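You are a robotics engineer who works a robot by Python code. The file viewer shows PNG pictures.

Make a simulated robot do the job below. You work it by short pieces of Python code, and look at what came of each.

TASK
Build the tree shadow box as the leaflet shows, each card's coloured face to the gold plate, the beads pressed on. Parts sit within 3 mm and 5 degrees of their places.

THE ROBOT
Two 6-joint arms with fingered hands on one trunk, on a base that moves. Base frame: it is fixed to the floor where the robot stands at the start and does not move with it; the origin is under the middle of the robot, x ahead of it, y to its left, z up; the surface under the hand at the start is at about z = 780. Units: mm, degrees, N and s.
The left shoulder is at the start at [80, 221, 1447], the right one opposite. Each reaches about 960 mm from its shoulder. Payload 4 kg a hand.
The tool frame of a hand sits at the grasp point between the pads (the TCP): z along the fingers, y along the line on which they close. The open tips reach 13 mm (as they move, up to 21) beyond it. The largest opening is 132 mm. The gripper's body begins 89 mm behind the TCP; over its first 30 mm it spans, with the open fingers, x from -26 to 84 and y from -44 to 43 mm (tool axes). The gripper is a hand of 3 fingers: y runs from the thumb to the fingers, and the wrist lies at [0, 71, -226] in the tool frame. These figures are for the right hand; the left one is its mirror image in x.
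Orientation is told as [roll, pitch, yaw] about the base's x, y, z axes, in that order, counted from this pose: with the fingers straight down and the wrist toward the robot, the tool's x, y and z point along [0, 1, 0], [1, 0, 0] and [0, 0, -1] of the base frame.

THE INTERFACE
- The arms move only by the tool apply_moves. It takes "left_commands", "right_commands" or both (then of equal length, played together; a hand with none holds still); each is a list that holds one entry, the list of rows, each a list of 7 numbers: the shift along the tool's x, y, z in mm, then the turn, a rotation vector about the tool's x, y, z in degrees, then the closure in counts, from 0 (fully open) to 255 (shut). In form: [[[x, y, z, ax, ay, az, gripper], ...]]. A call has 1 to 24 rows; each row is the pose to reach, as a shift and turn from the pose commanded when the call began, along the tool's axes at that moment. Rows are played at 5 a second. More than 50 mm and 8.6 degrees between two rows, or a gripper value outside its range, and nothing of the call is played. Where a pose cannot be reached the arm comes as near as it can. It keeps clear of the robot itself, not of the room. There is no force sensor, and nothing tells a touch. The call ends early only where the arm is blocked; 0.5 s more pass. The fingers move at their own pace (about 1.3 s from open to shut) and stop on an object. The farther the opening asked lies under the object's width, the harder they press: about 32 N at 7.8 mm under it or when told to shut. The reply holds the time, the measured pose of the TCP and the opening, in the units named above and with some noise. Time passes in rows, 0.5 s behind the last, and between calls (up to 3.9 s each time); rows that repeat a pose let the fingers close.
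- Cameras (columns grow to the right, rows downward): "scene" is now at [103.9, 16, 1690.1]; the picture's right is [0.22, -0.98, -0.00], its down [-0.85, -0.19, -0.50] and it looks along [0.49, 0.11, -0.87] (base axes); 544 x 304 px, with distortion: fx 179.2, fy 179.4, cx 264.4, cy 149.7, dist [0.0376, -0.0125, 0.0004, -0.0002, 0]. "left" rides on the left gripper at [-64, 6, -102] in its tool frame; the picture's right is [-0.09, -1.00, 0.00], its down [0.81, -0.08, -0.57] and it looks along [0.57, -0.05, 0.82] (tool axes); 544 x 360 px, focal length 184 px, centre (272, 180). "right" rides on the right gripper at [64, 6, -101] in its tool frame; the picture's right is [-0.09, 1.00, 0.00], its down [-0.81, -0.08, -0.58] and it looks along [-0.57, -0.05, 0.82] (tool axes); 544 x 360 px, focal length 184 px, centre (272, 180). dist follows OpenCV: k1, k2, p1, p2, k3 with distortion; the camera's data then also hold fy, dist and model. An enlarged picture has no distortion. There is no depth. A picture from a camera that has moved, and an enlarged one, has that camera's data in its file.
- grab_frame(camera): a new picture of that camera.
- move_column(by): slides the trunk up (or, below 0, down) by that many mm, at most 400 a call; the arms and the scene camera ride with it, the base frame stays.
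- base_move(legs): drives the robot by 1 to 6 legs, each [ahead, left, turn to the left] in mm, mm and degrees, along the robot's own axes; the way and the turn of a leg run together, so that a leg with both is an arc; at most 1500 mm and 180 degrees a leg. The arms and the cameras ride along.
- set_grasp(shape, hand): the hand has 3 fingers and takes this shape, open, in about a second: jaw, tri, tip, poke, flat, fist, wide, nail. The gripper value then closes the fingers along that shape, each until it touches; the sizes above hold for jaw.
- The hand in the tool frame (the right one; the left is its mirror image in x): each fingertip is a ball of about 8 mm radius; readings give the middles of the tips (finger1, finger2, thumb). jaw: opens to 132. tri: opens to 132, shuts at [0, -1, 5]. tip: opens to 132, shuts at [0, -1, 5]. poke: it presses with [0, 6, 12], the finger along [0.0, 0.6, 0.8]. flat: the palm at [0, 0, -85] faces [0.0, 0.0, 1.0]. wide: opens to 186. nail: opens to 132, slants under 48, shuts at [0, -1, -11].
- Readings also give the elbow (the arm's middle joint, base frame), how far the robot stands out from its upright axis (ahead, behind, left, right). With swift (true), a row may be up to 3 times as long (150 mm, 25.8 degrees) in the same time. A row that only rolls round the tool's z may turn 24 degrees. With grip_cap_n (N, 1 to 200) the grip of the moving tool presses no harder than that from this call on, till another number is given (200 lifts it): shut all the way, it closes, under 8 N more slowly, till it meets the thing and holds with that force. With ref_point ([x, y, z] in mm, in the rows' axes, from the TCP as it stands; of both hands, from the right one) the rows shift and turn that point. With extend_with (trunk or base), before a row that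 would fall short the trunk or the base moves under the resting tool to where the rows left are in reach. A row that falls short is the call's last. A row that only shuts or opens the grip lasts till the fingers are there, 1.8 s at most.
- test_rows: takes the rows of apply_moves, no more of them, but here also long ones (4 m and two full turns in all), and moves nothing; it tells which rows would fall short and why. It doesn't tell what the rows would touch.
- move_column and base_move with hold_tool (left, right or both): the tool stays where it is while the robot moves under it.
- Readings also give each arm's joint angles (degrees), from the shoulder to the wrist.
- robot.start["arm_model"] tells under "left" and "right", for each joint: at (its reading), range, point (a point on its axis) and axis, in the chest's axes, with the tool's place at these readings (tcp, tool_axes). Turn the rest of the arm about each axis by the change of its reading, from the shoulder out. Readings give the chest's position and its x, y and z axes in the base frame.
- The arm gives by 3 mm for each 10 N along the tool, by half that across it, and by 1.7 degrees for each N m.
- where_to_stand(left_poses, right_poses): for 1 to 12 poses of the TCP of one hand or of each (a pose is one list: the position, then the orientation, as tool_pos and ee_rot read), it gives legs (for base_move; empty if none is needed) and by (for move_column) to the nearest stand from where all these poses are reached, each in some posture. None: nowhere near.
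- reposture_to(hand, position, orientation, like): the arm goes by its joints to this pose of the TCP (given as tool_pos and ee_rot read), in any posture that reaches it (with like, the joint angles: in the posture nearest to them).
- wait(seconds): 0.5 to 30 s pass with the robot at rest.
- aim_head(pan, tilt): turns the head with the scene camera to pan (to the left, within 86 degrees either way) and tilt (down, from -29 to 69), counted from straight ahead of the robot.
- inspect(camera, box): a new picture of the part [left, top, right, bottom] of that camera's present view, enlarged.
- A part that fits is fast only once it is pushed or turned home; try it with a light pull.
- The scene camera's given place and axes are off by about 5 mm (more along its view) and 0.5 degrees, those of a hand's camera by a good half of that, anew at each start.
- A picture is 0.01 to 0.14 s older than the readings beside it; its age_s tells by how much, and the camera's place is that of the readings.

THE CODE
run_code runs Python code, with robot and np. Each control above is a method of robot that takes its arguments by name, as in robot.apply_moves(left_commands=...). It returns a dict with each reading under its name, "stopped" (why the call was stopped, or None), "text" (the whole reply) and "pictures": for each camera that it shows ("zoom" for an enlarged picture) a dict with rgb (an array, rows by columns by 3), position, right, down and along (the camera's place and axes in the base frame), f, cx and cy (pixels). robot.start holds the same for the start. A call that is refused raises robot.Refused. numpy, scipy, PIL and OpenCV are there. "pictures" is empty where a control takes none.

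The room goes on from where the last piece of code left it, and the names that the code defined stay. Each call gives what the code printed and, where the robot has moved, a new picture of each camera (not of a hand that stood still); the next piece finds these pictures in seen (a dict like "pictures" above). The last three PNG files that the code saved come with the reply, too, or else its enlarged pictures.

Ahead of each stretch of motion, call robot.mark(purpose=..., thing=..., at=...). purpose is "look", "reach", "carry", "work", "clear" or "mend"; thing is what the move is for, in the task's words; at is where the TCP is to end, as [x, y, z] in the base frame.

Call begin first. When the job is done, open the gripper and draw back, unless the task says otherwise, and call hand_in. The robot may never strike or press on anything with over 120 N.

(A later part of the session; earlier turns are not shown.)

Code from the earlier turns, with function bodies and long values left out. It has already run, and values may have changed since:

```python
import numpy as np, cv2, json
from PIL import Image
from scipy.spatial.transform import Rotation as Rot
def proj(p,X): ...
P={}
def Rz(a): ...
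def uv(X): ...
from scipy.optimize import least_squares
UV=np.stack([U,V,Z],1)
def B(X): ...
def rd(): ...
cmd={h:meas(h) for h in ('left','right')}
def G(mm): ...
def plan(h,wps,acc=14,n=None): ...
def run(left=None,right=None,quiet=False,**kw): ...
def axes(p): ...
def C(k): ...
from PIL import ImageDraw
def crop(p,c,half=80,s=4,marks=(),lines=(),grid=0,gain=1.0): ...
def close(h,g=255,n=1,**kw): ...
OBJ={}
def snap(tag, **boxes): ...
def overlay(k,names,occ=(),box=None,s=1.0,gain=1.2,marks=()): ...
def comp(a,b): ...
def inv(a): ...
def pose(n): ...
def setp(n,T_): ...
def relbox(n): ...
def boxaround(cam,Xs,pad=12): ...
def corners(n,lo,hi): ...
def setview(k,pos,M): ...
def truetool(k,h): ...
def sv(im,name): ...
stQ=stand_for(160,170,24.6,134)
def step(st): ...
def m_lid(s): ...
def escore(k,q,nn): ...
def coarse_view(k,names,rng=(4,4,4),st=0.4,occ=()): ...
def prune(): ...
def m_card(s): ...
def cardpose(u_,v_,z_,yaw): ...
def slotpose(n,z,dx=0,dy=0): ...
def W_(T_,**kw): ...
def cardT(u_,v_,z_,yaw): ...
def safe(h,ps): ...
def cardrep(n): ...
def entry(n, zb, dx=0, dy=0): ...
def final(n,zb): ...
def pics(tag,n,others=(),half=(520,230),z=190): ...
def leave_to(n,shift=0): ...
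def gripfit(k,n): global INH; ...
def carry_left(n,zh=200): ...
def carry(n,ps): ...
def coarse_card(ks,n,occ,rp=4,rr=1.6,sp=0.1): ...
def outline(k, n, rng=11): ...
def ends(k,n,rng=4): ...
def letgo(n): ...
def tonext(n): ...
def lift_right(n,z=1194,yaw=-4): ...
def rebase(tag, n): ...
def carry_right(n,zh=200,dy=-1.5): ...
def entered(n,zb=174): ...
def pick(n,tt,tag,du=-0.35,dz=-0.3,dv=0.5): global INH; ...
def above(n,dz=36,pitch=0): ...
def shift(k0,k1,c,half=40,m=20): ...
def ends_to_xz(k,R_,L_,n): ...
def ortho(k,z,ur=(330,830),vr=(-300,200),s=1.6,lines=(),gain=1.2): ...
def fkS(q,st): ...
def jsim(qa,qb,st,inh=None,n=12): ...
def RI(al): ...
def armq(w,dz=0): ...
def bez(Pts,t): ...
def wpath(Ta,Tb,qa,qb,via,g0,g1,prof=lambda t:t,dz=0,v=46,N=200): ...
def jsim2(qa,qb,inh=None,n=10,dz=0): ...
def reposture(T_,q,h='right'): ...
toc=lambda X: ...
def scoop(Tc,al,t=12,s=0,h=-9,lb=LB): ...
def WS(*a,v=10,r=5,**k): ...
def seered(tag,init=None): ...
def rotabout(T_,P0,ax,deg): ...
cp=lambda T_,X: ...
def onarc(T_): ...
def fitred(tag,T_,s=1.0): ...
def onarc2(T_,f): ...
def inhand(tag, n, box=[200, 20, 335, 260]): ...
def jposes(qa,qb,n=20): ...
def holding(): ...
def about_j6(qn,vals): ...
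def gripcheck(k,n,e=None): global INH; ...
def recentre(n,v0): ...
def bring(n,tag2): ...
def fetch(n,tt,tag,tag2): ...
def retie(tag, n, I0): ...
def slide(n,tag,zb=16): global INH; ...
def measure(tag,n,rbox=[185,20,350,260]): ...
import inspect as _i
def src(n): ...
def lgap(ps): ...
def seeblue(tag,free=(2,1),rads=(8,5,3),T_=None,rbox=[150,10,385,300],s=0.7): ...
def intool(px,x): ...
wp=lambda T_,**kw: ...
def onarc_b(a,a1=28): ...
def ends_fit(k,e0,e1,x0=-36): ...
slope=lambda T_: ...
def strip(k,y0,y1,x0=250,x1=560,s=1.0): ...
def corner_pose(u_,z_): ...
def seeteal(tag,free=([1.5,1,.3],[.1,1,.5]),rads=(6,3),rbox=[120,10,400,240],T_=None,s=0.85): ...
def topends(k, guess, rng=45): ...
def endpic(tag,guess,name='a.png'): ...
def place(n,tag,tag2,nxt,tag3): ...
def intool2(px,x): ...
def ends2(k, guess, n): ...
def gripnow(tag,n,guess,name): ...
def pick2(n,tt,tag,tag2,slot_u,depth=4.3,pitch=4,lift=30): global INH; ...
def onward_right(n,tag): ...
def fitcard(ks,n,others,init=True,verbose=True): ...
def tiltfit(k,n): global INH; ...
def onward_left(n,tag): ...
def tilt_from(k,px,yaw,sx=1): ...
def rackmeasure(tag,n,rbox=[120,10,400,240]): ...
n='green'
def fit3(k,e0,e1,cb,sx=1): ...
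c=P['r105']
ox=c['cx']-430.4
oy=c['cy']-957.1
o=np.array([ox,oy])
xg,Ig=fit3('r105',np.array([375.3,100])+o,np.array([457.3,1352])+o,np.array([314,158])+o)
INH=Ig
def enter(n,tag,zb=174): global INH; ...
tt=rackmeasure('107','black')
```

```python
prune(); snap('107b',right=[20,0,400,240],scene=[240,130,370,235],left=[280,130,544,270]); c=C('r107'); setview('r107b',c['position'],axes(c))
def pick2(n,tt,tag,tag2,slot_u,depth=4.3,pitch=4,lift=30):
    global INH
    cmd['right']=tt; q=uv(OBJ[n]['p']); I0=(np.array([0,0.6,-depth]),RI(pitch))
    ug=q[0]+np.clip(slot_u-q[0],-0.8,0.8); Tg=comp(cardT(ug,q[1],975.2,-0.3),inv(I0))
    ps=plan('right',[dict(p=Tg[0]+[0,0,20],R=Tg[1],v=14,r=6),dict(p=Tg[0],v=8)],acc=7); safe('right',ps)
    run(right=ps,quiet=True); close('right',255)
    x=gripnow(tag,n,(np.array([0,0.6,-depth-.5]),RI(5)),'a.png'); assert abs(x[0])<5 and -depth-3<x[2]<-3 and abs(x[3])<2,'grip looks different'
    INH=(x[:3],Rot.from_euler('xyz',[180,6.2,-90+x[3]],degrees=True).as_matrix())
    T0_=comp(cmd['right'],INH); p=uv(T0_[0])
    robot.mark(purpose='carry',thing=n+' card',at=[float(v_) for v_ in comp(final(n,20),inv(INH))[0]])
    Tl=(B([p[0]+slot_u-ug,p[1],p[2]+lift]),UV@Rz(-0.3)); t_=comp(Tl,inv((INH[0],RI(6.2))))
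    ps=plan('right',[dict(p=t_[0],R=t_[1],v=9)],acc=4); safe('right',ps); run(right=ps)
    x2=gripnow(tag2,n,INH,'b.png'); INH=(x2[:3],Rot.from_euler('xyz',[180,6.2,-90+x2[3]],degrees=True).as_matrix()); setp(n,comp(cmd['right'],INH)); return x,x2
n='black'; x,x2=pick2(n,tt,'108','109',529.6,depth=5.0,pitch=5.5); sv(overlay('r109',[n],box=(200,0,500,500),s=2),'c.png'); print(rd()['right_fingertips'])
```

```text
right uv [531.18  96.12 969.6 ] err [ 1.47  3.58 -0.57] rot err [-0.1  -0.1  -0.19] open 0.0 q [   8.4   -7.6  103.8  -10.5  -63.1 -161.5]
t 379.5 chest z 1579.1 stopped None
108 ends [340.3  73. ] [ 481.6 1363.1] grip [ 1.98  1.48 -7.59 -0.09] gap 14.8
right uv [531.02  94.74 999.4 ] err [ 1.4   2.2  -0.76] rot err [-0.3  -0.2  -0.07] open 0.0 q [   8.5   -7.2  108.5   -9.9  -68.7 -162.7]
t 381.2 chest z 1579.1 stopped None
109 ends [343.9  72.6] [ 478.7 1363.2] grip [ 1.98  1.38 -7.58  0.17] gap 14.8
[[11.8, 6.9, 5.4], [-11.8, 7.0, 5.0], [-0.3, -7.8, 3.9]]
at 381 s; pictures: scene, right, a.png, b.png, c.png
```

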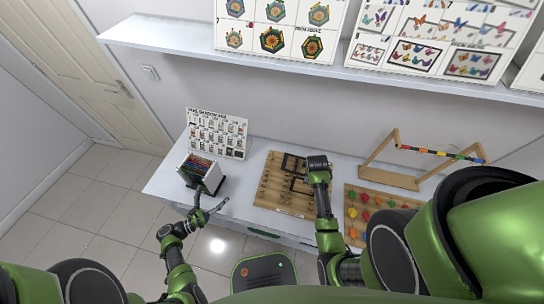

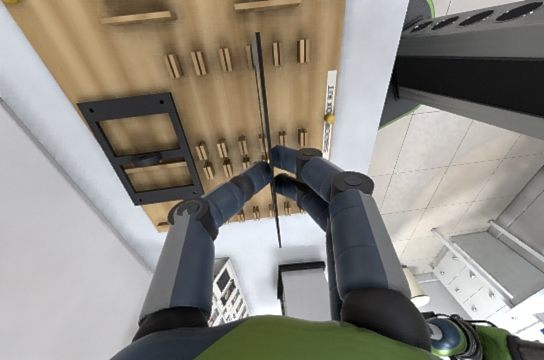

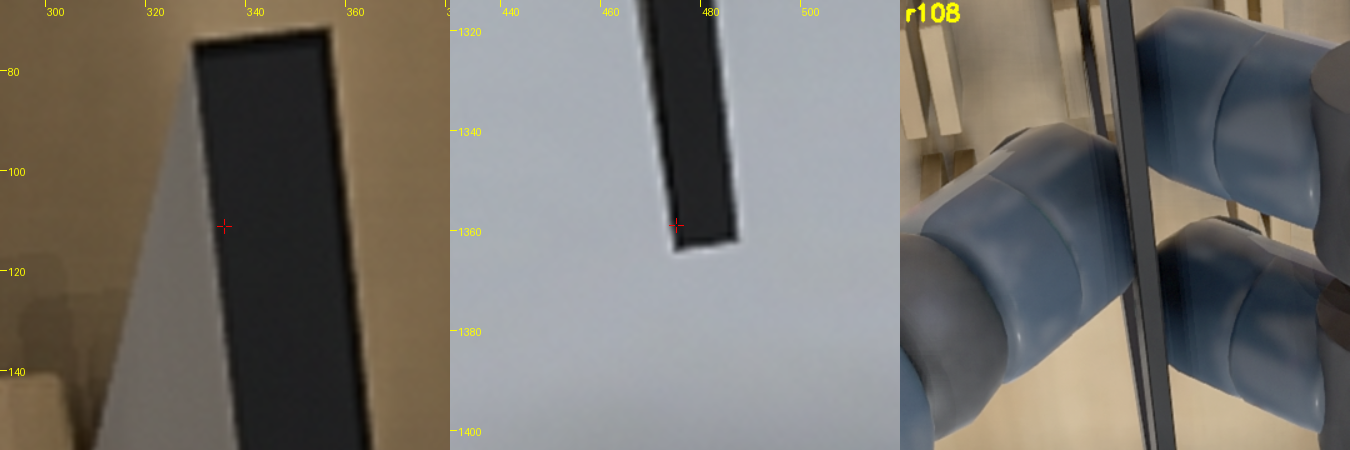

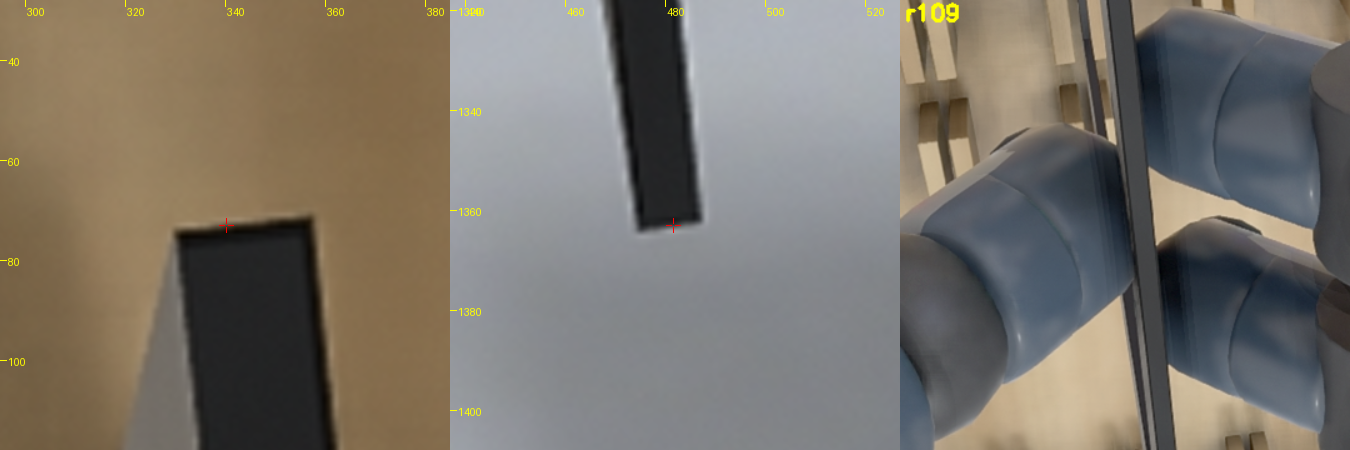

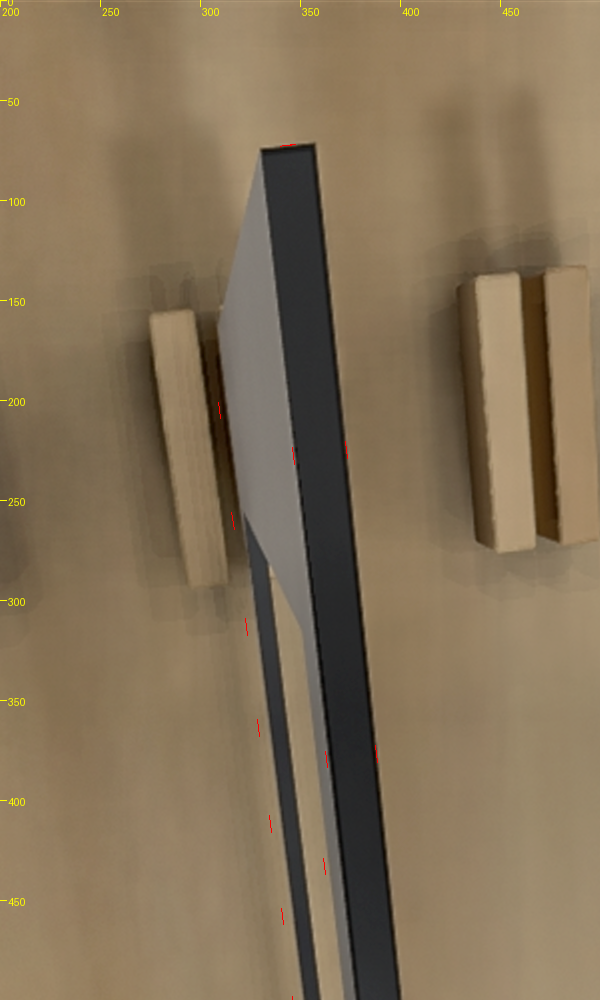

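```python
xg,Ig=fit3('r109',(343.5,72.6),(480.5,1363.2),(309,160)); print(xg); INH=Ig; setp(n,comp(cmd['right'],INH))
def onward_right(n,tag,zh=200):
    q=uv(OBJ[n]['p'])
    ps=plan('right',[W_(cardT(q[0],q[1],q[2]+90,-1.5),v=30,r=30),W_(cardT(q[0],q[1],1194,-4),v=34)],acc=8); safe('right',ps); run(right=ps); holding()
    step(stQ); holding(); q=uv(comp(cmd['right'],INH)[0]); s=uv(slotpose(n,0)[0])
    ps=plan('right',[W_(cardT(q[0]+.6*(s[0]-q[0]),490,1212,-6),r=40,v=40),W_(cardT(s[0],s[1],1213,-6.71),r=8,v=40),W_(final(n,zh),v=10)],acc=9); safe('right',ps); run(right=ps)
    print('gap',holding(),rd()['right_fingertips']); return measure(tag,n)
ks=onward_right(n,'110',zh=214)
```

```text
[ 2.05  1.48 -7.15  0.38  5.89  0.07]
right uv [ 529.56   95.19 1186.2 ] err [-0.22  2.75 -0.52] rot err [ 0.16 -0.1   0.35] open 0.0 q [   8.     3.6  130.8  -11.6 -101.6 -165.5]
t 383.6 chest z 1579.1 stopped None
stand [ -5.6 339.4  24.3] None t 386.0
right uv [ 530.96  261.87 1187.2 ] err [-0.2   4.35  0.48] rot err [-0.13  0.02 -0.23] open 0.0 q [   7.7    3.8  130.6  -12.3 -101.9 -165.3]
t 386.0 chest z 1579.0 stopped None
right uv [ 418.43  696.13 1196.6 ] err [ 0.83  4.1  -0.06] rot err [-0.22  0.04 -0.3 ] open 0.0 q [ -44.2   36.    82.5  -34.5 -106.1 -118.1]
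t 390.3 chest z 1578.6 stopped None
gap 13.75 [[11.8, 6.9, 5.4], [-11.8, 7.0, 5.0], [0.2, -6.8, 4.8]]
[0.6, 0.79, 0.78] l/base 12/20 0.80 | l/wL 69/77 0.44 | l/wR 66/77 0.34 | s/base 6/8 0.46 | s/wL 45/47 0.07 | r/base 14/14 0.39 | r/wL 51/59 0.43 | r/wR 25/33 0.57
tool [-2.13  3.3  -0.63] [-0.22 -0.03 -0.34] view [ 1.19 -0.34 -2.46 -0.11 -0.08  0.06]
end off [ 5.5 51.7] end off [-0.6 -6.1] outline n=52 in=46 med=0.31 ends [-0.6 18.4 -0.  -8. ]
inh [ 1.17  1.32 -5.01] [-179.49    5.48  -90.04]
black {'botL': [-3.48, 78.57, 211.13], 'botR': [-4.08, -71.23, 211.32], 'top': [-2.58, 3.91, 401.02]} angles [-0.07  0.36 -0.23]
at 390 s; pictures: scene, right, left, a.png
```

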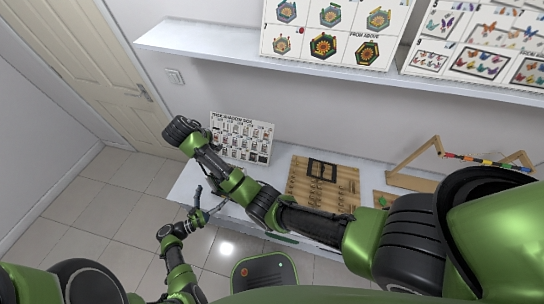

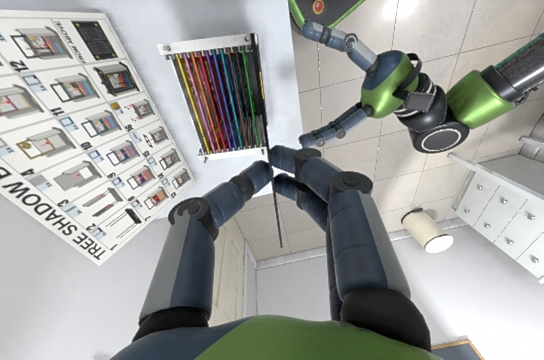

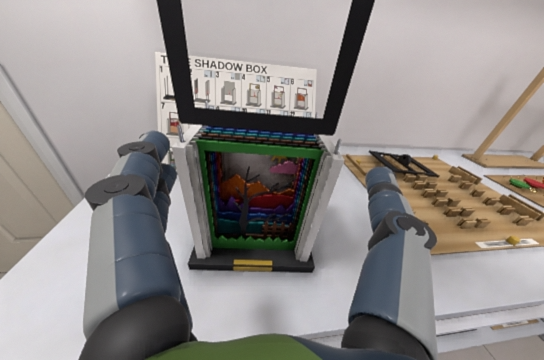

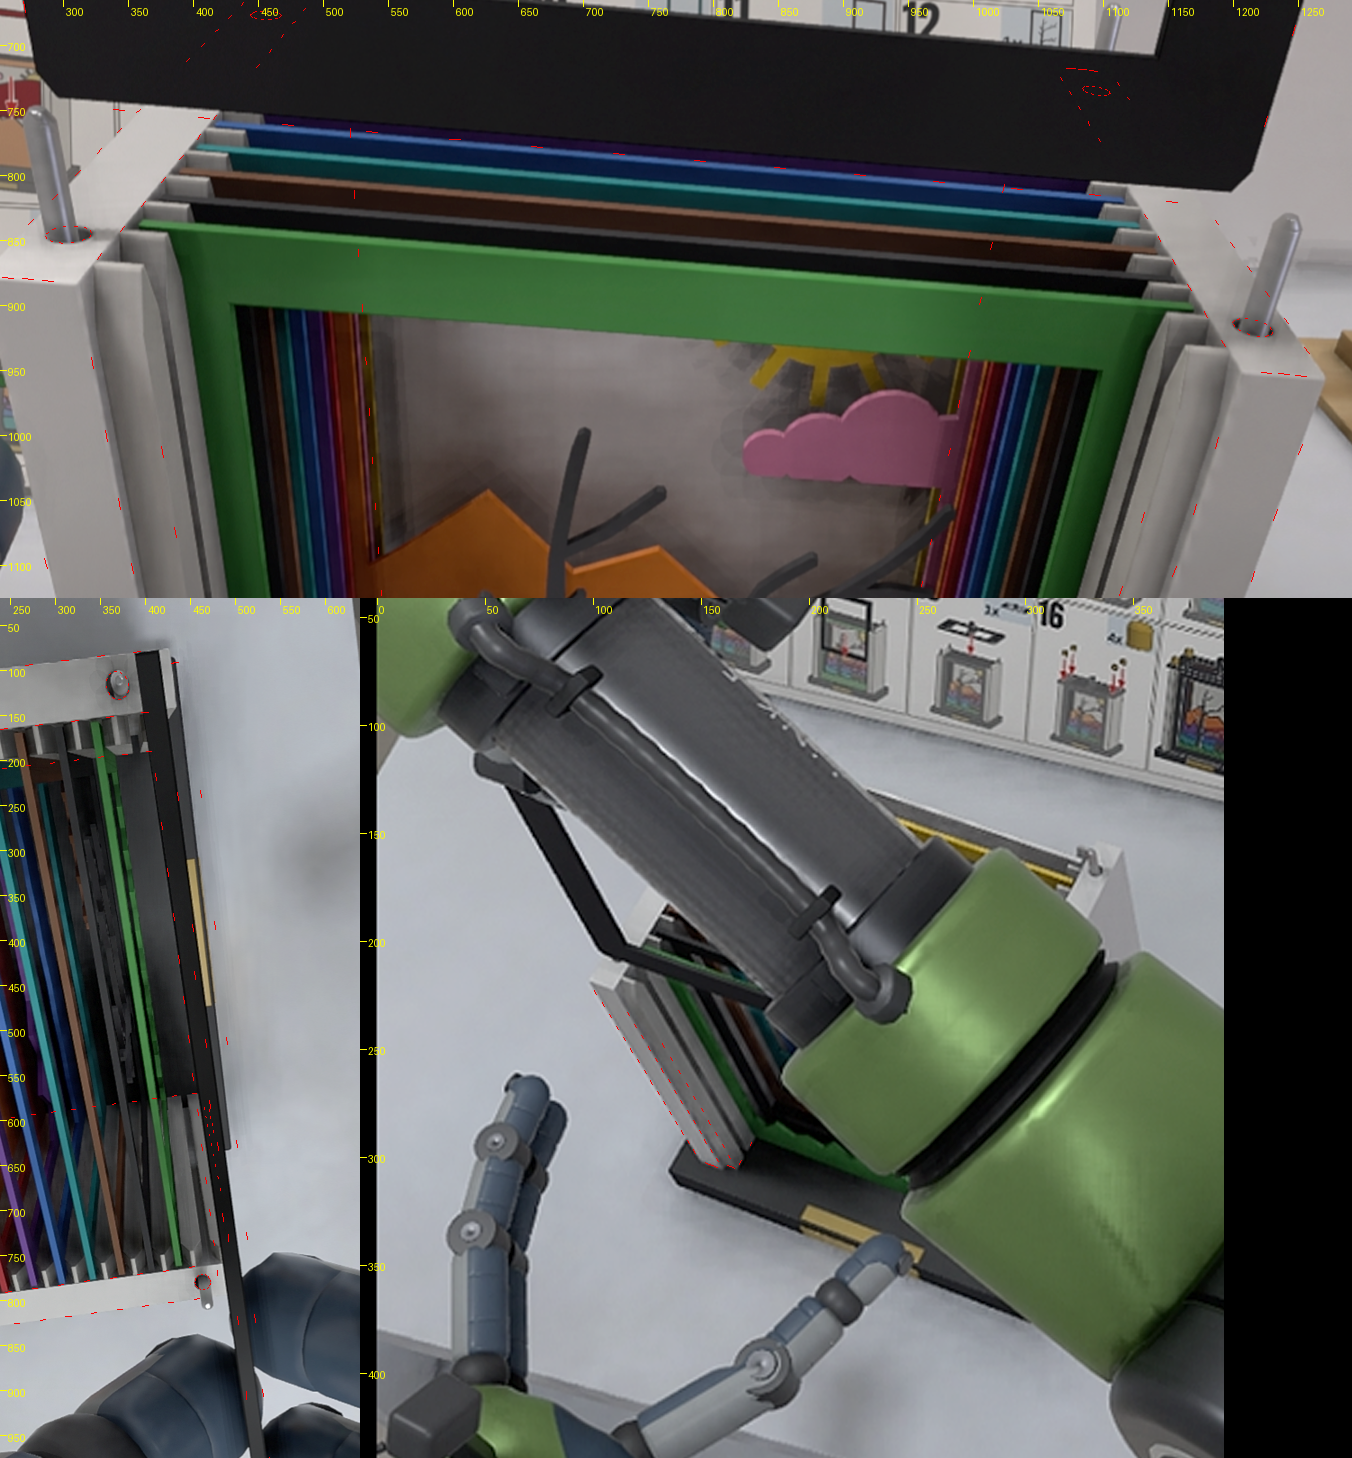

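```python
cr=C('r110'); cl_=C('l110')
a=np.hstack([crop(cr,(405,120),(60,60),4,grid=20),crop(cr,(575,1365),(60,60),4,grid=20),crop(cr,(440,500),(60,60),4,grid=20)])
b=np.hstack([crop(cl_,(300,720),(60,60),4,grid=20),crop(cl_,(1200,790),(60,60),4,grid=20),crop(cl_,(250,500),(60,60),4,grid=20)])
sv(np.vstack([a,b]),'a.png'); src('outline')
```

```text
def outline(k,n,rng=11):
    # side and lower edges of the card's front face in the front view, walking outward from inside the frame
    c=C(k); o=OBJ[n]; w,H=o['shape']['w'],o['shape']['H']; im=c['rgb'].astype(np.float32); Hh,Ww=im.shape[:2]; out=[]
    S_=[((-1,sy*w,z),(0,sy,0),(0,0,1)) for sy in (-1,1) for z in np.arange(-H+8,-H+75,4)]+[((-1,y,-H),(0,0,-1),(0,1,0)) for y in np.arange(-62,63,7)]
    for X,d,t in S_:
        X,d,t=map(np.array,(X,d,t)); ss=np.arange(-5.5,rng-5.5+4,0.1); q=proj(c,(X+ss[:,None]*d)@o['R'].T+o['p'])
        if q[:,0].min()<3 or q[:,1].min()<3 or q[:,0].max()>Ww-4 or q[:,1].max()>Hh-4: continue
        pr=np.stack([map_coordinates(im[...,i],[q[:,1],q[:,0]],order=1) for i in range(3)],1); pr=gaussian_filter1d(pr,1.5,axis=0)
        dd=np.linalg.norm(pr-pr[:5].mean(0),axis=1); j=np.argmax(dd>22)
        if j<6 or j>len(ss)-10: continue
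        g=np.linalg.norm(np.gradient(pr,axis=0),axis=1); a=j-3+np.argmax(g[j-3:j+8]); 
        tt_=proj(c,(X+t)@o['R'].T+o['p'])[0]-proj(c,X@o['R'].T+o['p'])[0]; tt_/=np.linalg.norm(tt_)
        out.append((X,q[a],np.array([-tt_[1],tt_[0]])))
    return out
at 390 s; pictures: a.png
```

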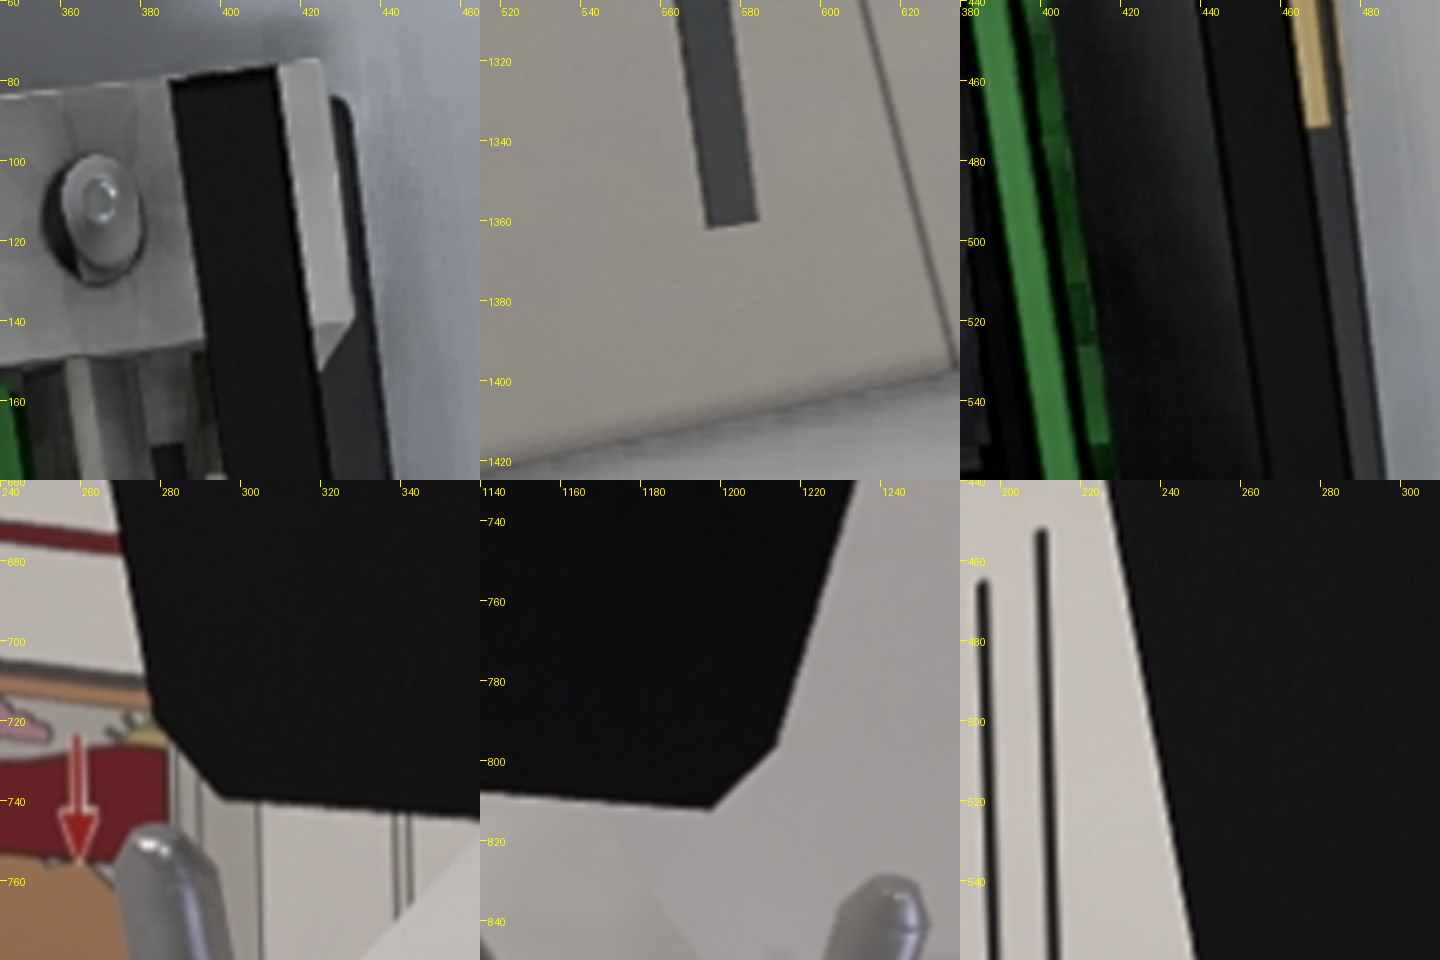

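```python
import textwrap
exec(_i.getsource(outline).replace('dd>22',"dd>(9 if n=='black' else 22)"))
o=np.array([P['r110']['cx']-430.4,P['r110']['cy']-957.1]); tt=truetool('r110','right')
def f(x):
    T_=comp(tt,(x[:3],Rot.from_euler('xyz',[180+x[3],x[4],-90+x[5]],degrees=True).as_matrix()))
    a=proj(cr,np.array([cp(T_,(0,-74.9,0)),cp(T_,(0,74.9,0))]))-np.array([(400.5,78),(578,1361)])
    b=proj(cl_,np.array([cp(T_,(-1,71.9,-189.8)),cp(T_,(-1,-71.9,-189.8)),cp(T_,(-1,74.9,-186.3)),cp(T_,(-1,-74.9,-186.3))]))-np.array([(295.5,739.5),(1197.5,812.3),(278,719),(1214,796)])
    return np.r_[a.ravel(),(b*np.array([[.3,1],[.3,1],[1,.3],[1,.3]])).ravel()]
s=least_squares(f,[2,1,-7,0,5,0]); x=s.x; print(x,np.round(s.fun,1))
INH=(x[:3],Rot.from_euler('xyz',[180+x[3],x[4],-90+x[5]],degrees=True).as_matrix()); setp(n,comp(tt,INH)); cardrep(n)
fitcard(['l110','s110','r110'],n,[]); pics('110',n,['wL','wR'])
```

```text
[ 2.02  0.86 -6.65  0.47  5.24 -1.28] [ 0.   0.1 -0.1 -0.5  1.8  0.1 -1.8  0.  -0.7 -1.1  0.6 -0.7]
black {'botL': [-5.3, 77.95, 212.84], 'botR': [-2.68, -71.83, 212.82], 'top': [-1.96, 3.07, 402.62]} angles [0.01 0.61 1.  ]
end off [0. 0.] end off [0.1 1. ] outline n=52 in=52 med=0.04 ends [-0.2  0.5  0.4 -2.1]
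inh [ 2.    0.89 -6.49] [-179.56    5.25  -91.33]
black {'botL': [-5.35, 77.9, 212.66], 'botR': [-2.61, -71.87, 212.69], 'top': [-2.0, 3.09, 402.46]} angles [-0.01  0.6   1.05]
at 390 s; pictures: a.png
```

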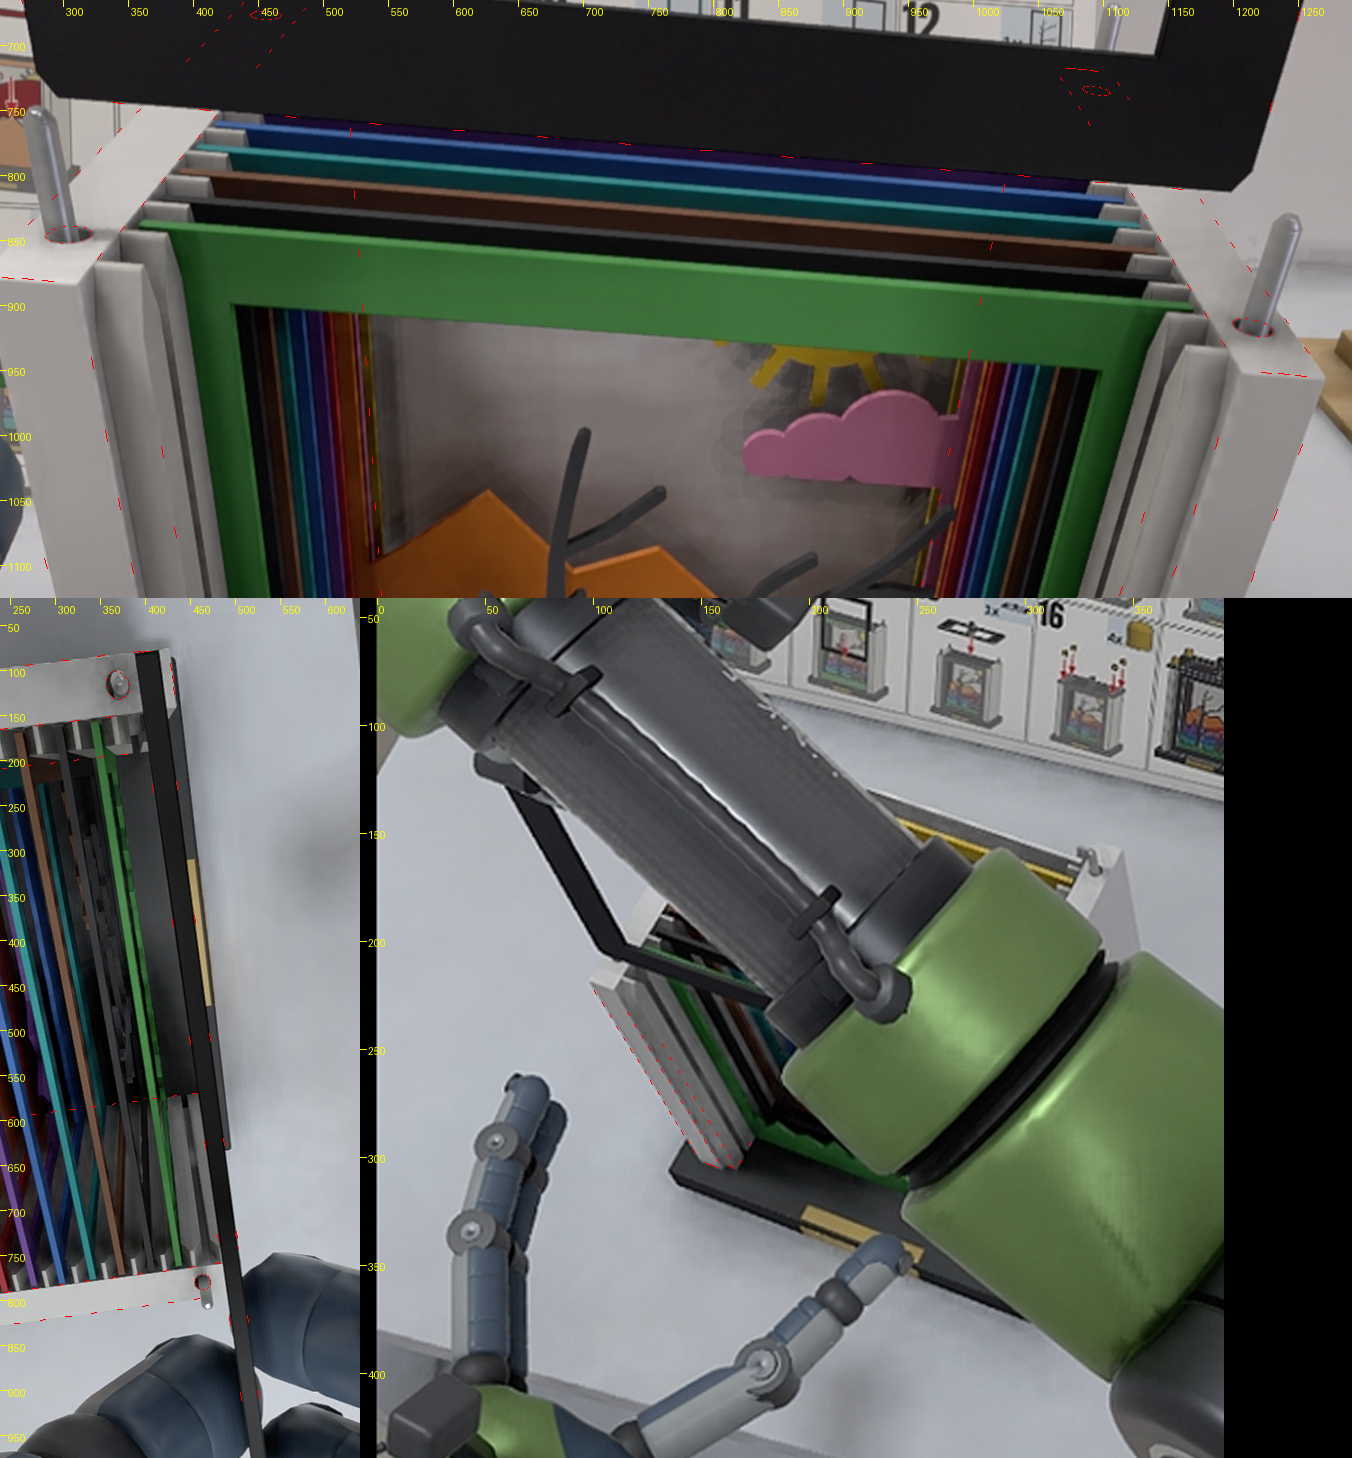

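```python
enter(n,'110'); measure('111',n); print(entered(n),rd()['right_fingertips'])
```

```text
right uv [ 420.31  693.21 1157.4 ] err [3.14 1.18 0.19] rot err [ 0.09  0.15 -0.02] open 0.0 q [ -44.1   33.6   79.9  -34.6 -102.3 -114.5]
t 392.3 chest z 1578.6 stopped None
[0.73, 0.8, 0.77] l/base 14/20 0.61 | l/wL 79/90 0.35 | l/wR 74/90 0.54 | s/base 5/7 0.43 | s/wL 31/31 0.08 | r/base 10/13 0.79 | r/wL 58/65 0.35 | r/wR 23/34 0.60
tool [0.4  0.06 0.92] [ 0.1   0.07 -0.03] view [ 0.84 -1.03 -1.19 -0.05  0.03  0.05]
end off [0. 0.] end off [0.1 1. ] outline n=51 in=46 med=0.31 ends [-0.3  1.2  0.6 -1.7]
inh [ 1.98  0.91 -6.43] [-179.49    5.24  -91.38]
black {'botL': [0.02, 75.56, 174.91], 'botR': [0.08, -74.24, 174.5], 'top': [0.35, 0.14, 364.5]} angles [0.16 0.09 0.02]
True [[11.8, 6.9, 5.4], [-11.8, 7.0, 5.0], [0.2, -6.8, 4.8]]
at 392 s; pictures: scene, right, a.png
```

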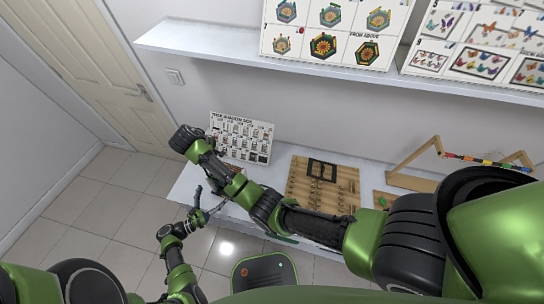

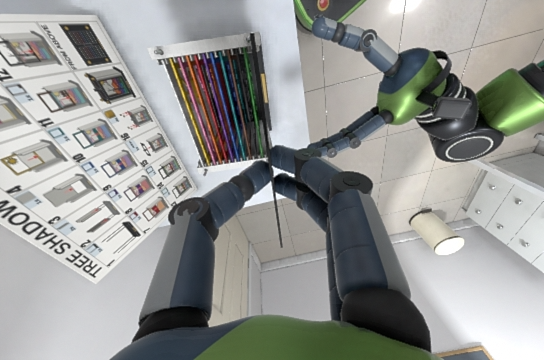

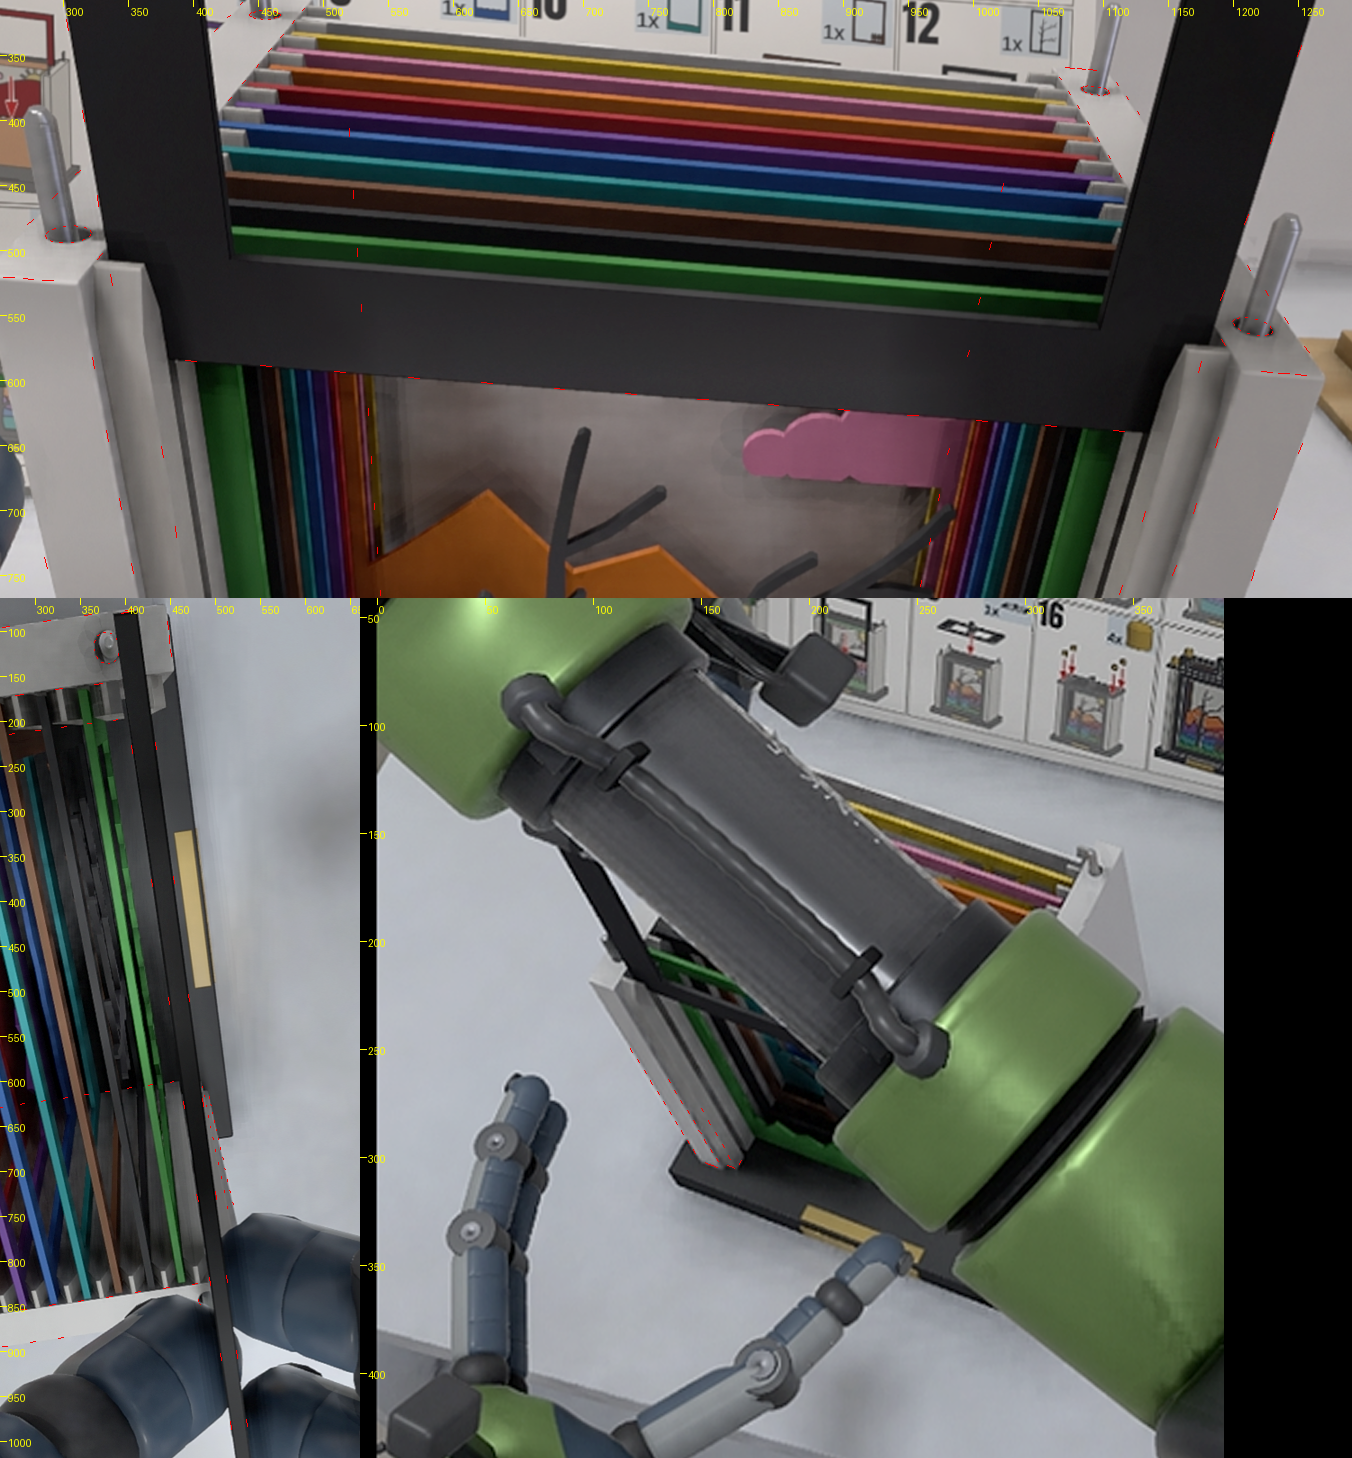

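```python
e=comp(final(n,19),inv(INH)); print(lgap([(*e,255)]))
assert slide(n,'111',zb=19) is None
letgo(n)
prune(); k=snap('112',left=boxaround('left',corners('base',(-75,-100,0),(75,100,210))))[0]; sv(crop(C(k),(C(k)['rgb'].shape[1]//2,C(k)['rgb'].shape[0]//2),(C(k)['rgb'].shape[1]//2,C(k)['rgb'].shape[0]//2),0.7),'b.png')
Tl=pose('lid'); print(OBJ['lid']['shape'],UV.T@Tl[1])
def rectify(k,T_,y,xr=(-30,30),zr=(-12,40),s=8):
    c=C(k); xs=np.arange(*xr,1/s); zs=np.arange(zr[1],zr[0],-1/s); Xx,Zz=np.meshgrid(xs,zs); X=np.stack([Xx,np.full_like(Xx,y),Zz],-1).reshape(-1,3)@T_[1].T+T_[0]
    q=proj(c,X).reshape(len(zs),len(xs),2).astype(np.float32); im=cv2.remap(c['rgb'],q[...,0],q[...,1],cv2.INTER_CUBIC); im=(255*(im/255.)**0.55).astype(np.uint8); I=Image.fromarray(im); d=ImageDraw.Draw(I)
    for z_ in range(0,zr[1],5): d.line([(0,(zr[1]-z_)*s),(10,(zr[1]-z_)*s)],fill='yellow'); d.text((12,(zr[1]-z_)*s-5),str(z_),fill='yellow')
    for x_ in range(-20,21,10): d.line([((x_-xr[0])*s,0),((x_-xr[0])*s,10)],fill='yellow'); d.text(((x_-xr[0])*s+2,10),str(x_),fill='yellow')
    d.text((60,30),k,fill='cyan'); return np.array(I)
sv(np.hstack([rectify('l84',Tl,5),rectify('r107',Tl,-5),rectify('r102',Tl,5)]),'a.png')
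```

```text
[34]
right uv [ 416.82  692.72 1003.  ] err [-0.44  0.72  0.75] rot err [ 0.15  0.29 -0.01] open 6.0 q [-46.3  30.2  58.7 -39.4 -82.4 -98.2]
t 395.9 chest z 1578.5 stopped None
{'A': np.float64(67.82291348708188), 'B': np.float64(93.8756031176255), 'H': np.float64(7.276455705587604), 'r': np.float64(3.0528795342485218), 'ia': np.float64(56.1107654945298), 'ib': np.float64(66.05547619320207), 'cb': 7} [[ 1.    0.01  0.  ]
 [-0.01  0.99 -0.11]
 [-0.    0.11  0.99]]
at 396 s; pictures: scene, right, b.png, a.png
```

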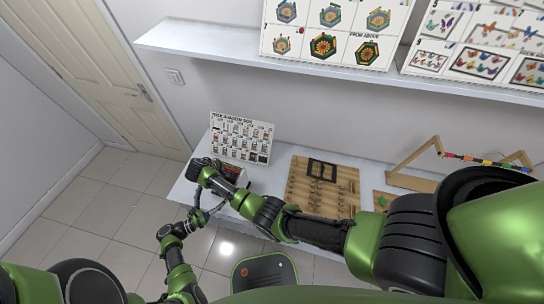

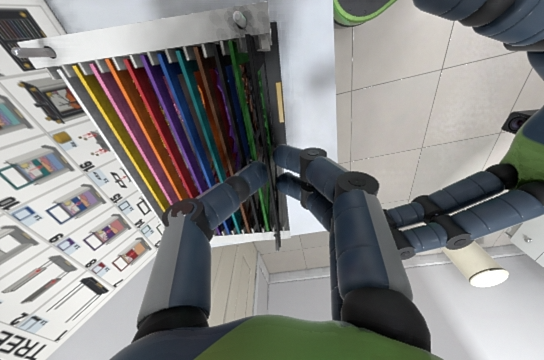

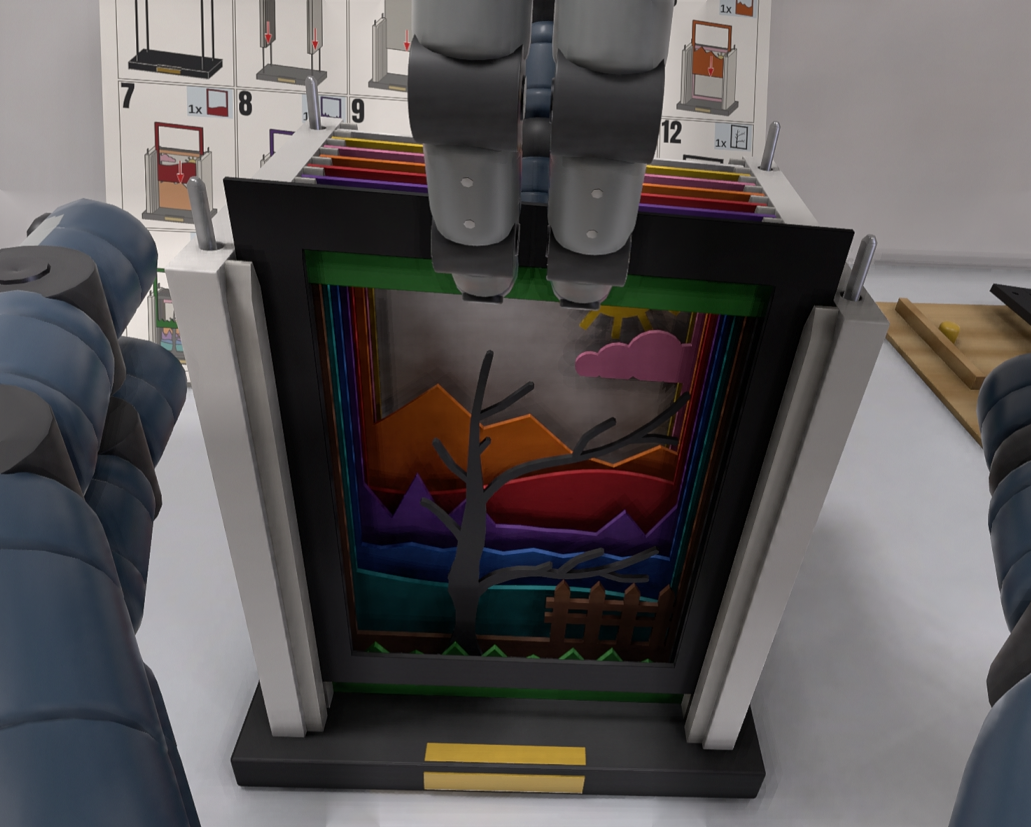

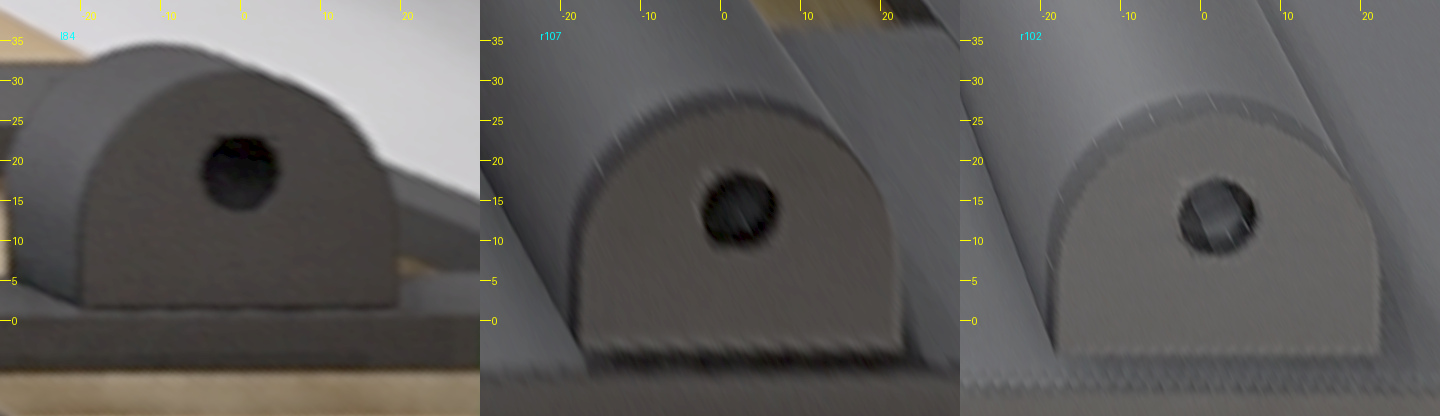

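```python
print(rd()['right_fingertips']); k=snap('112',right=[190,10,370,270])[0]; c=C(k); H_,W0_=c['rgb'].shape[:2]
sv(crop(c,(W0_//2,H_//2),(W0_//2,H_//2),0.85,gain=1.6),'a.png'); sv(crop(c,(500,920),(170,220),3,gain=1.8),'b.png')
```

```text
[[11.6, 10.3, 5.2], [-11.3, 9.9, 4.5], [0.3, -9.6, 3.2]]
at 396 s; pictures: a.png, b.png
```

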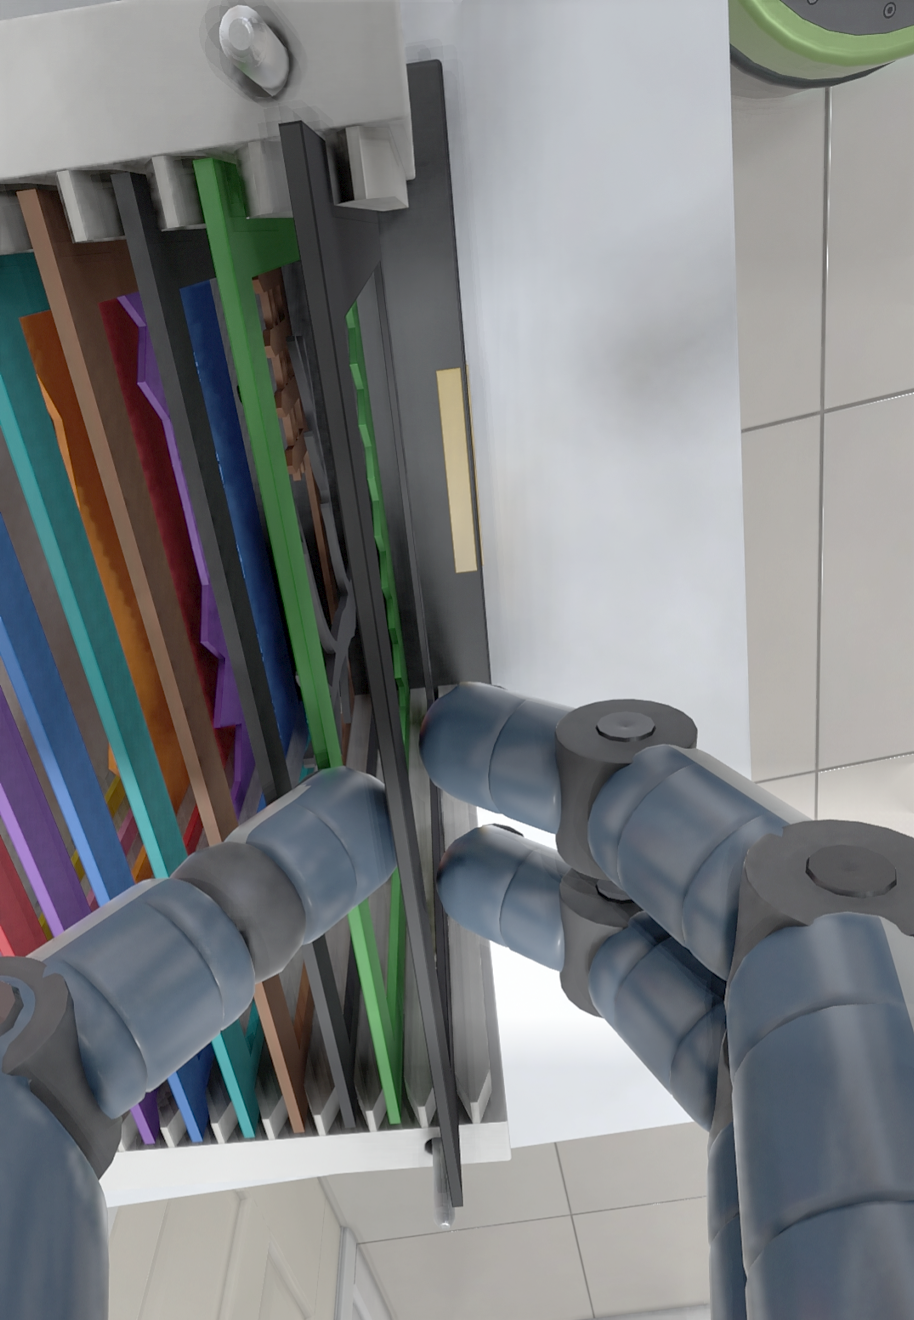

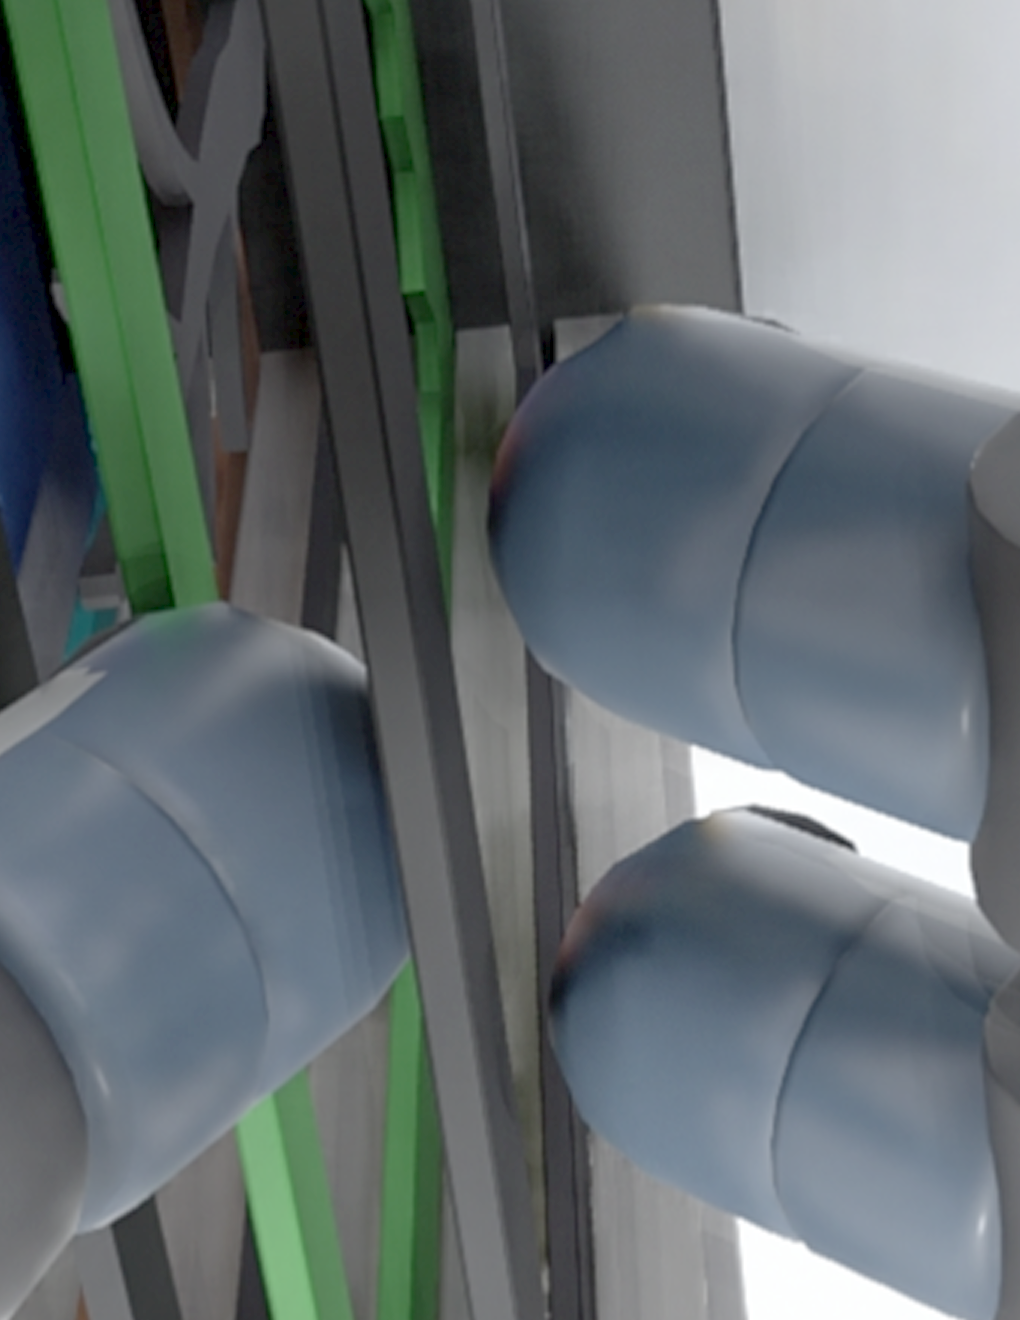

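```python
close('right',G(13)); print(rd()['right_fingertips'])
prune(); k=snap('113',left=boxaround('left',corners('base',(-75,-100,0),(75,100,210))))[0]; sv(crop(C(k),(C(k)['rgb'].shape[1]//2,C(k)['rgb'].shape[0]//2),(C(k)['rgb'].shape[1]//2,C(k)['rgb'].shape[0]//2),0.7),'b.png')
```

```text
right uv [ 416.83  691.9  1001.3 ] err [-0.44 -0.11 -0.95] rot err [ 0.15  0.29 -0.01] open 13.5 q [-46.3  30.2  58.7 -39.5 -82.3 -98.1]
t 397.0 chest z 1578.4 stopped None
[[11.8, 13.6, 5.1], [-11.6, 14.5, 4.7], [-0.6, -16.7, 4.0]]
at 397 s; pictures: scene, right, b.png
```

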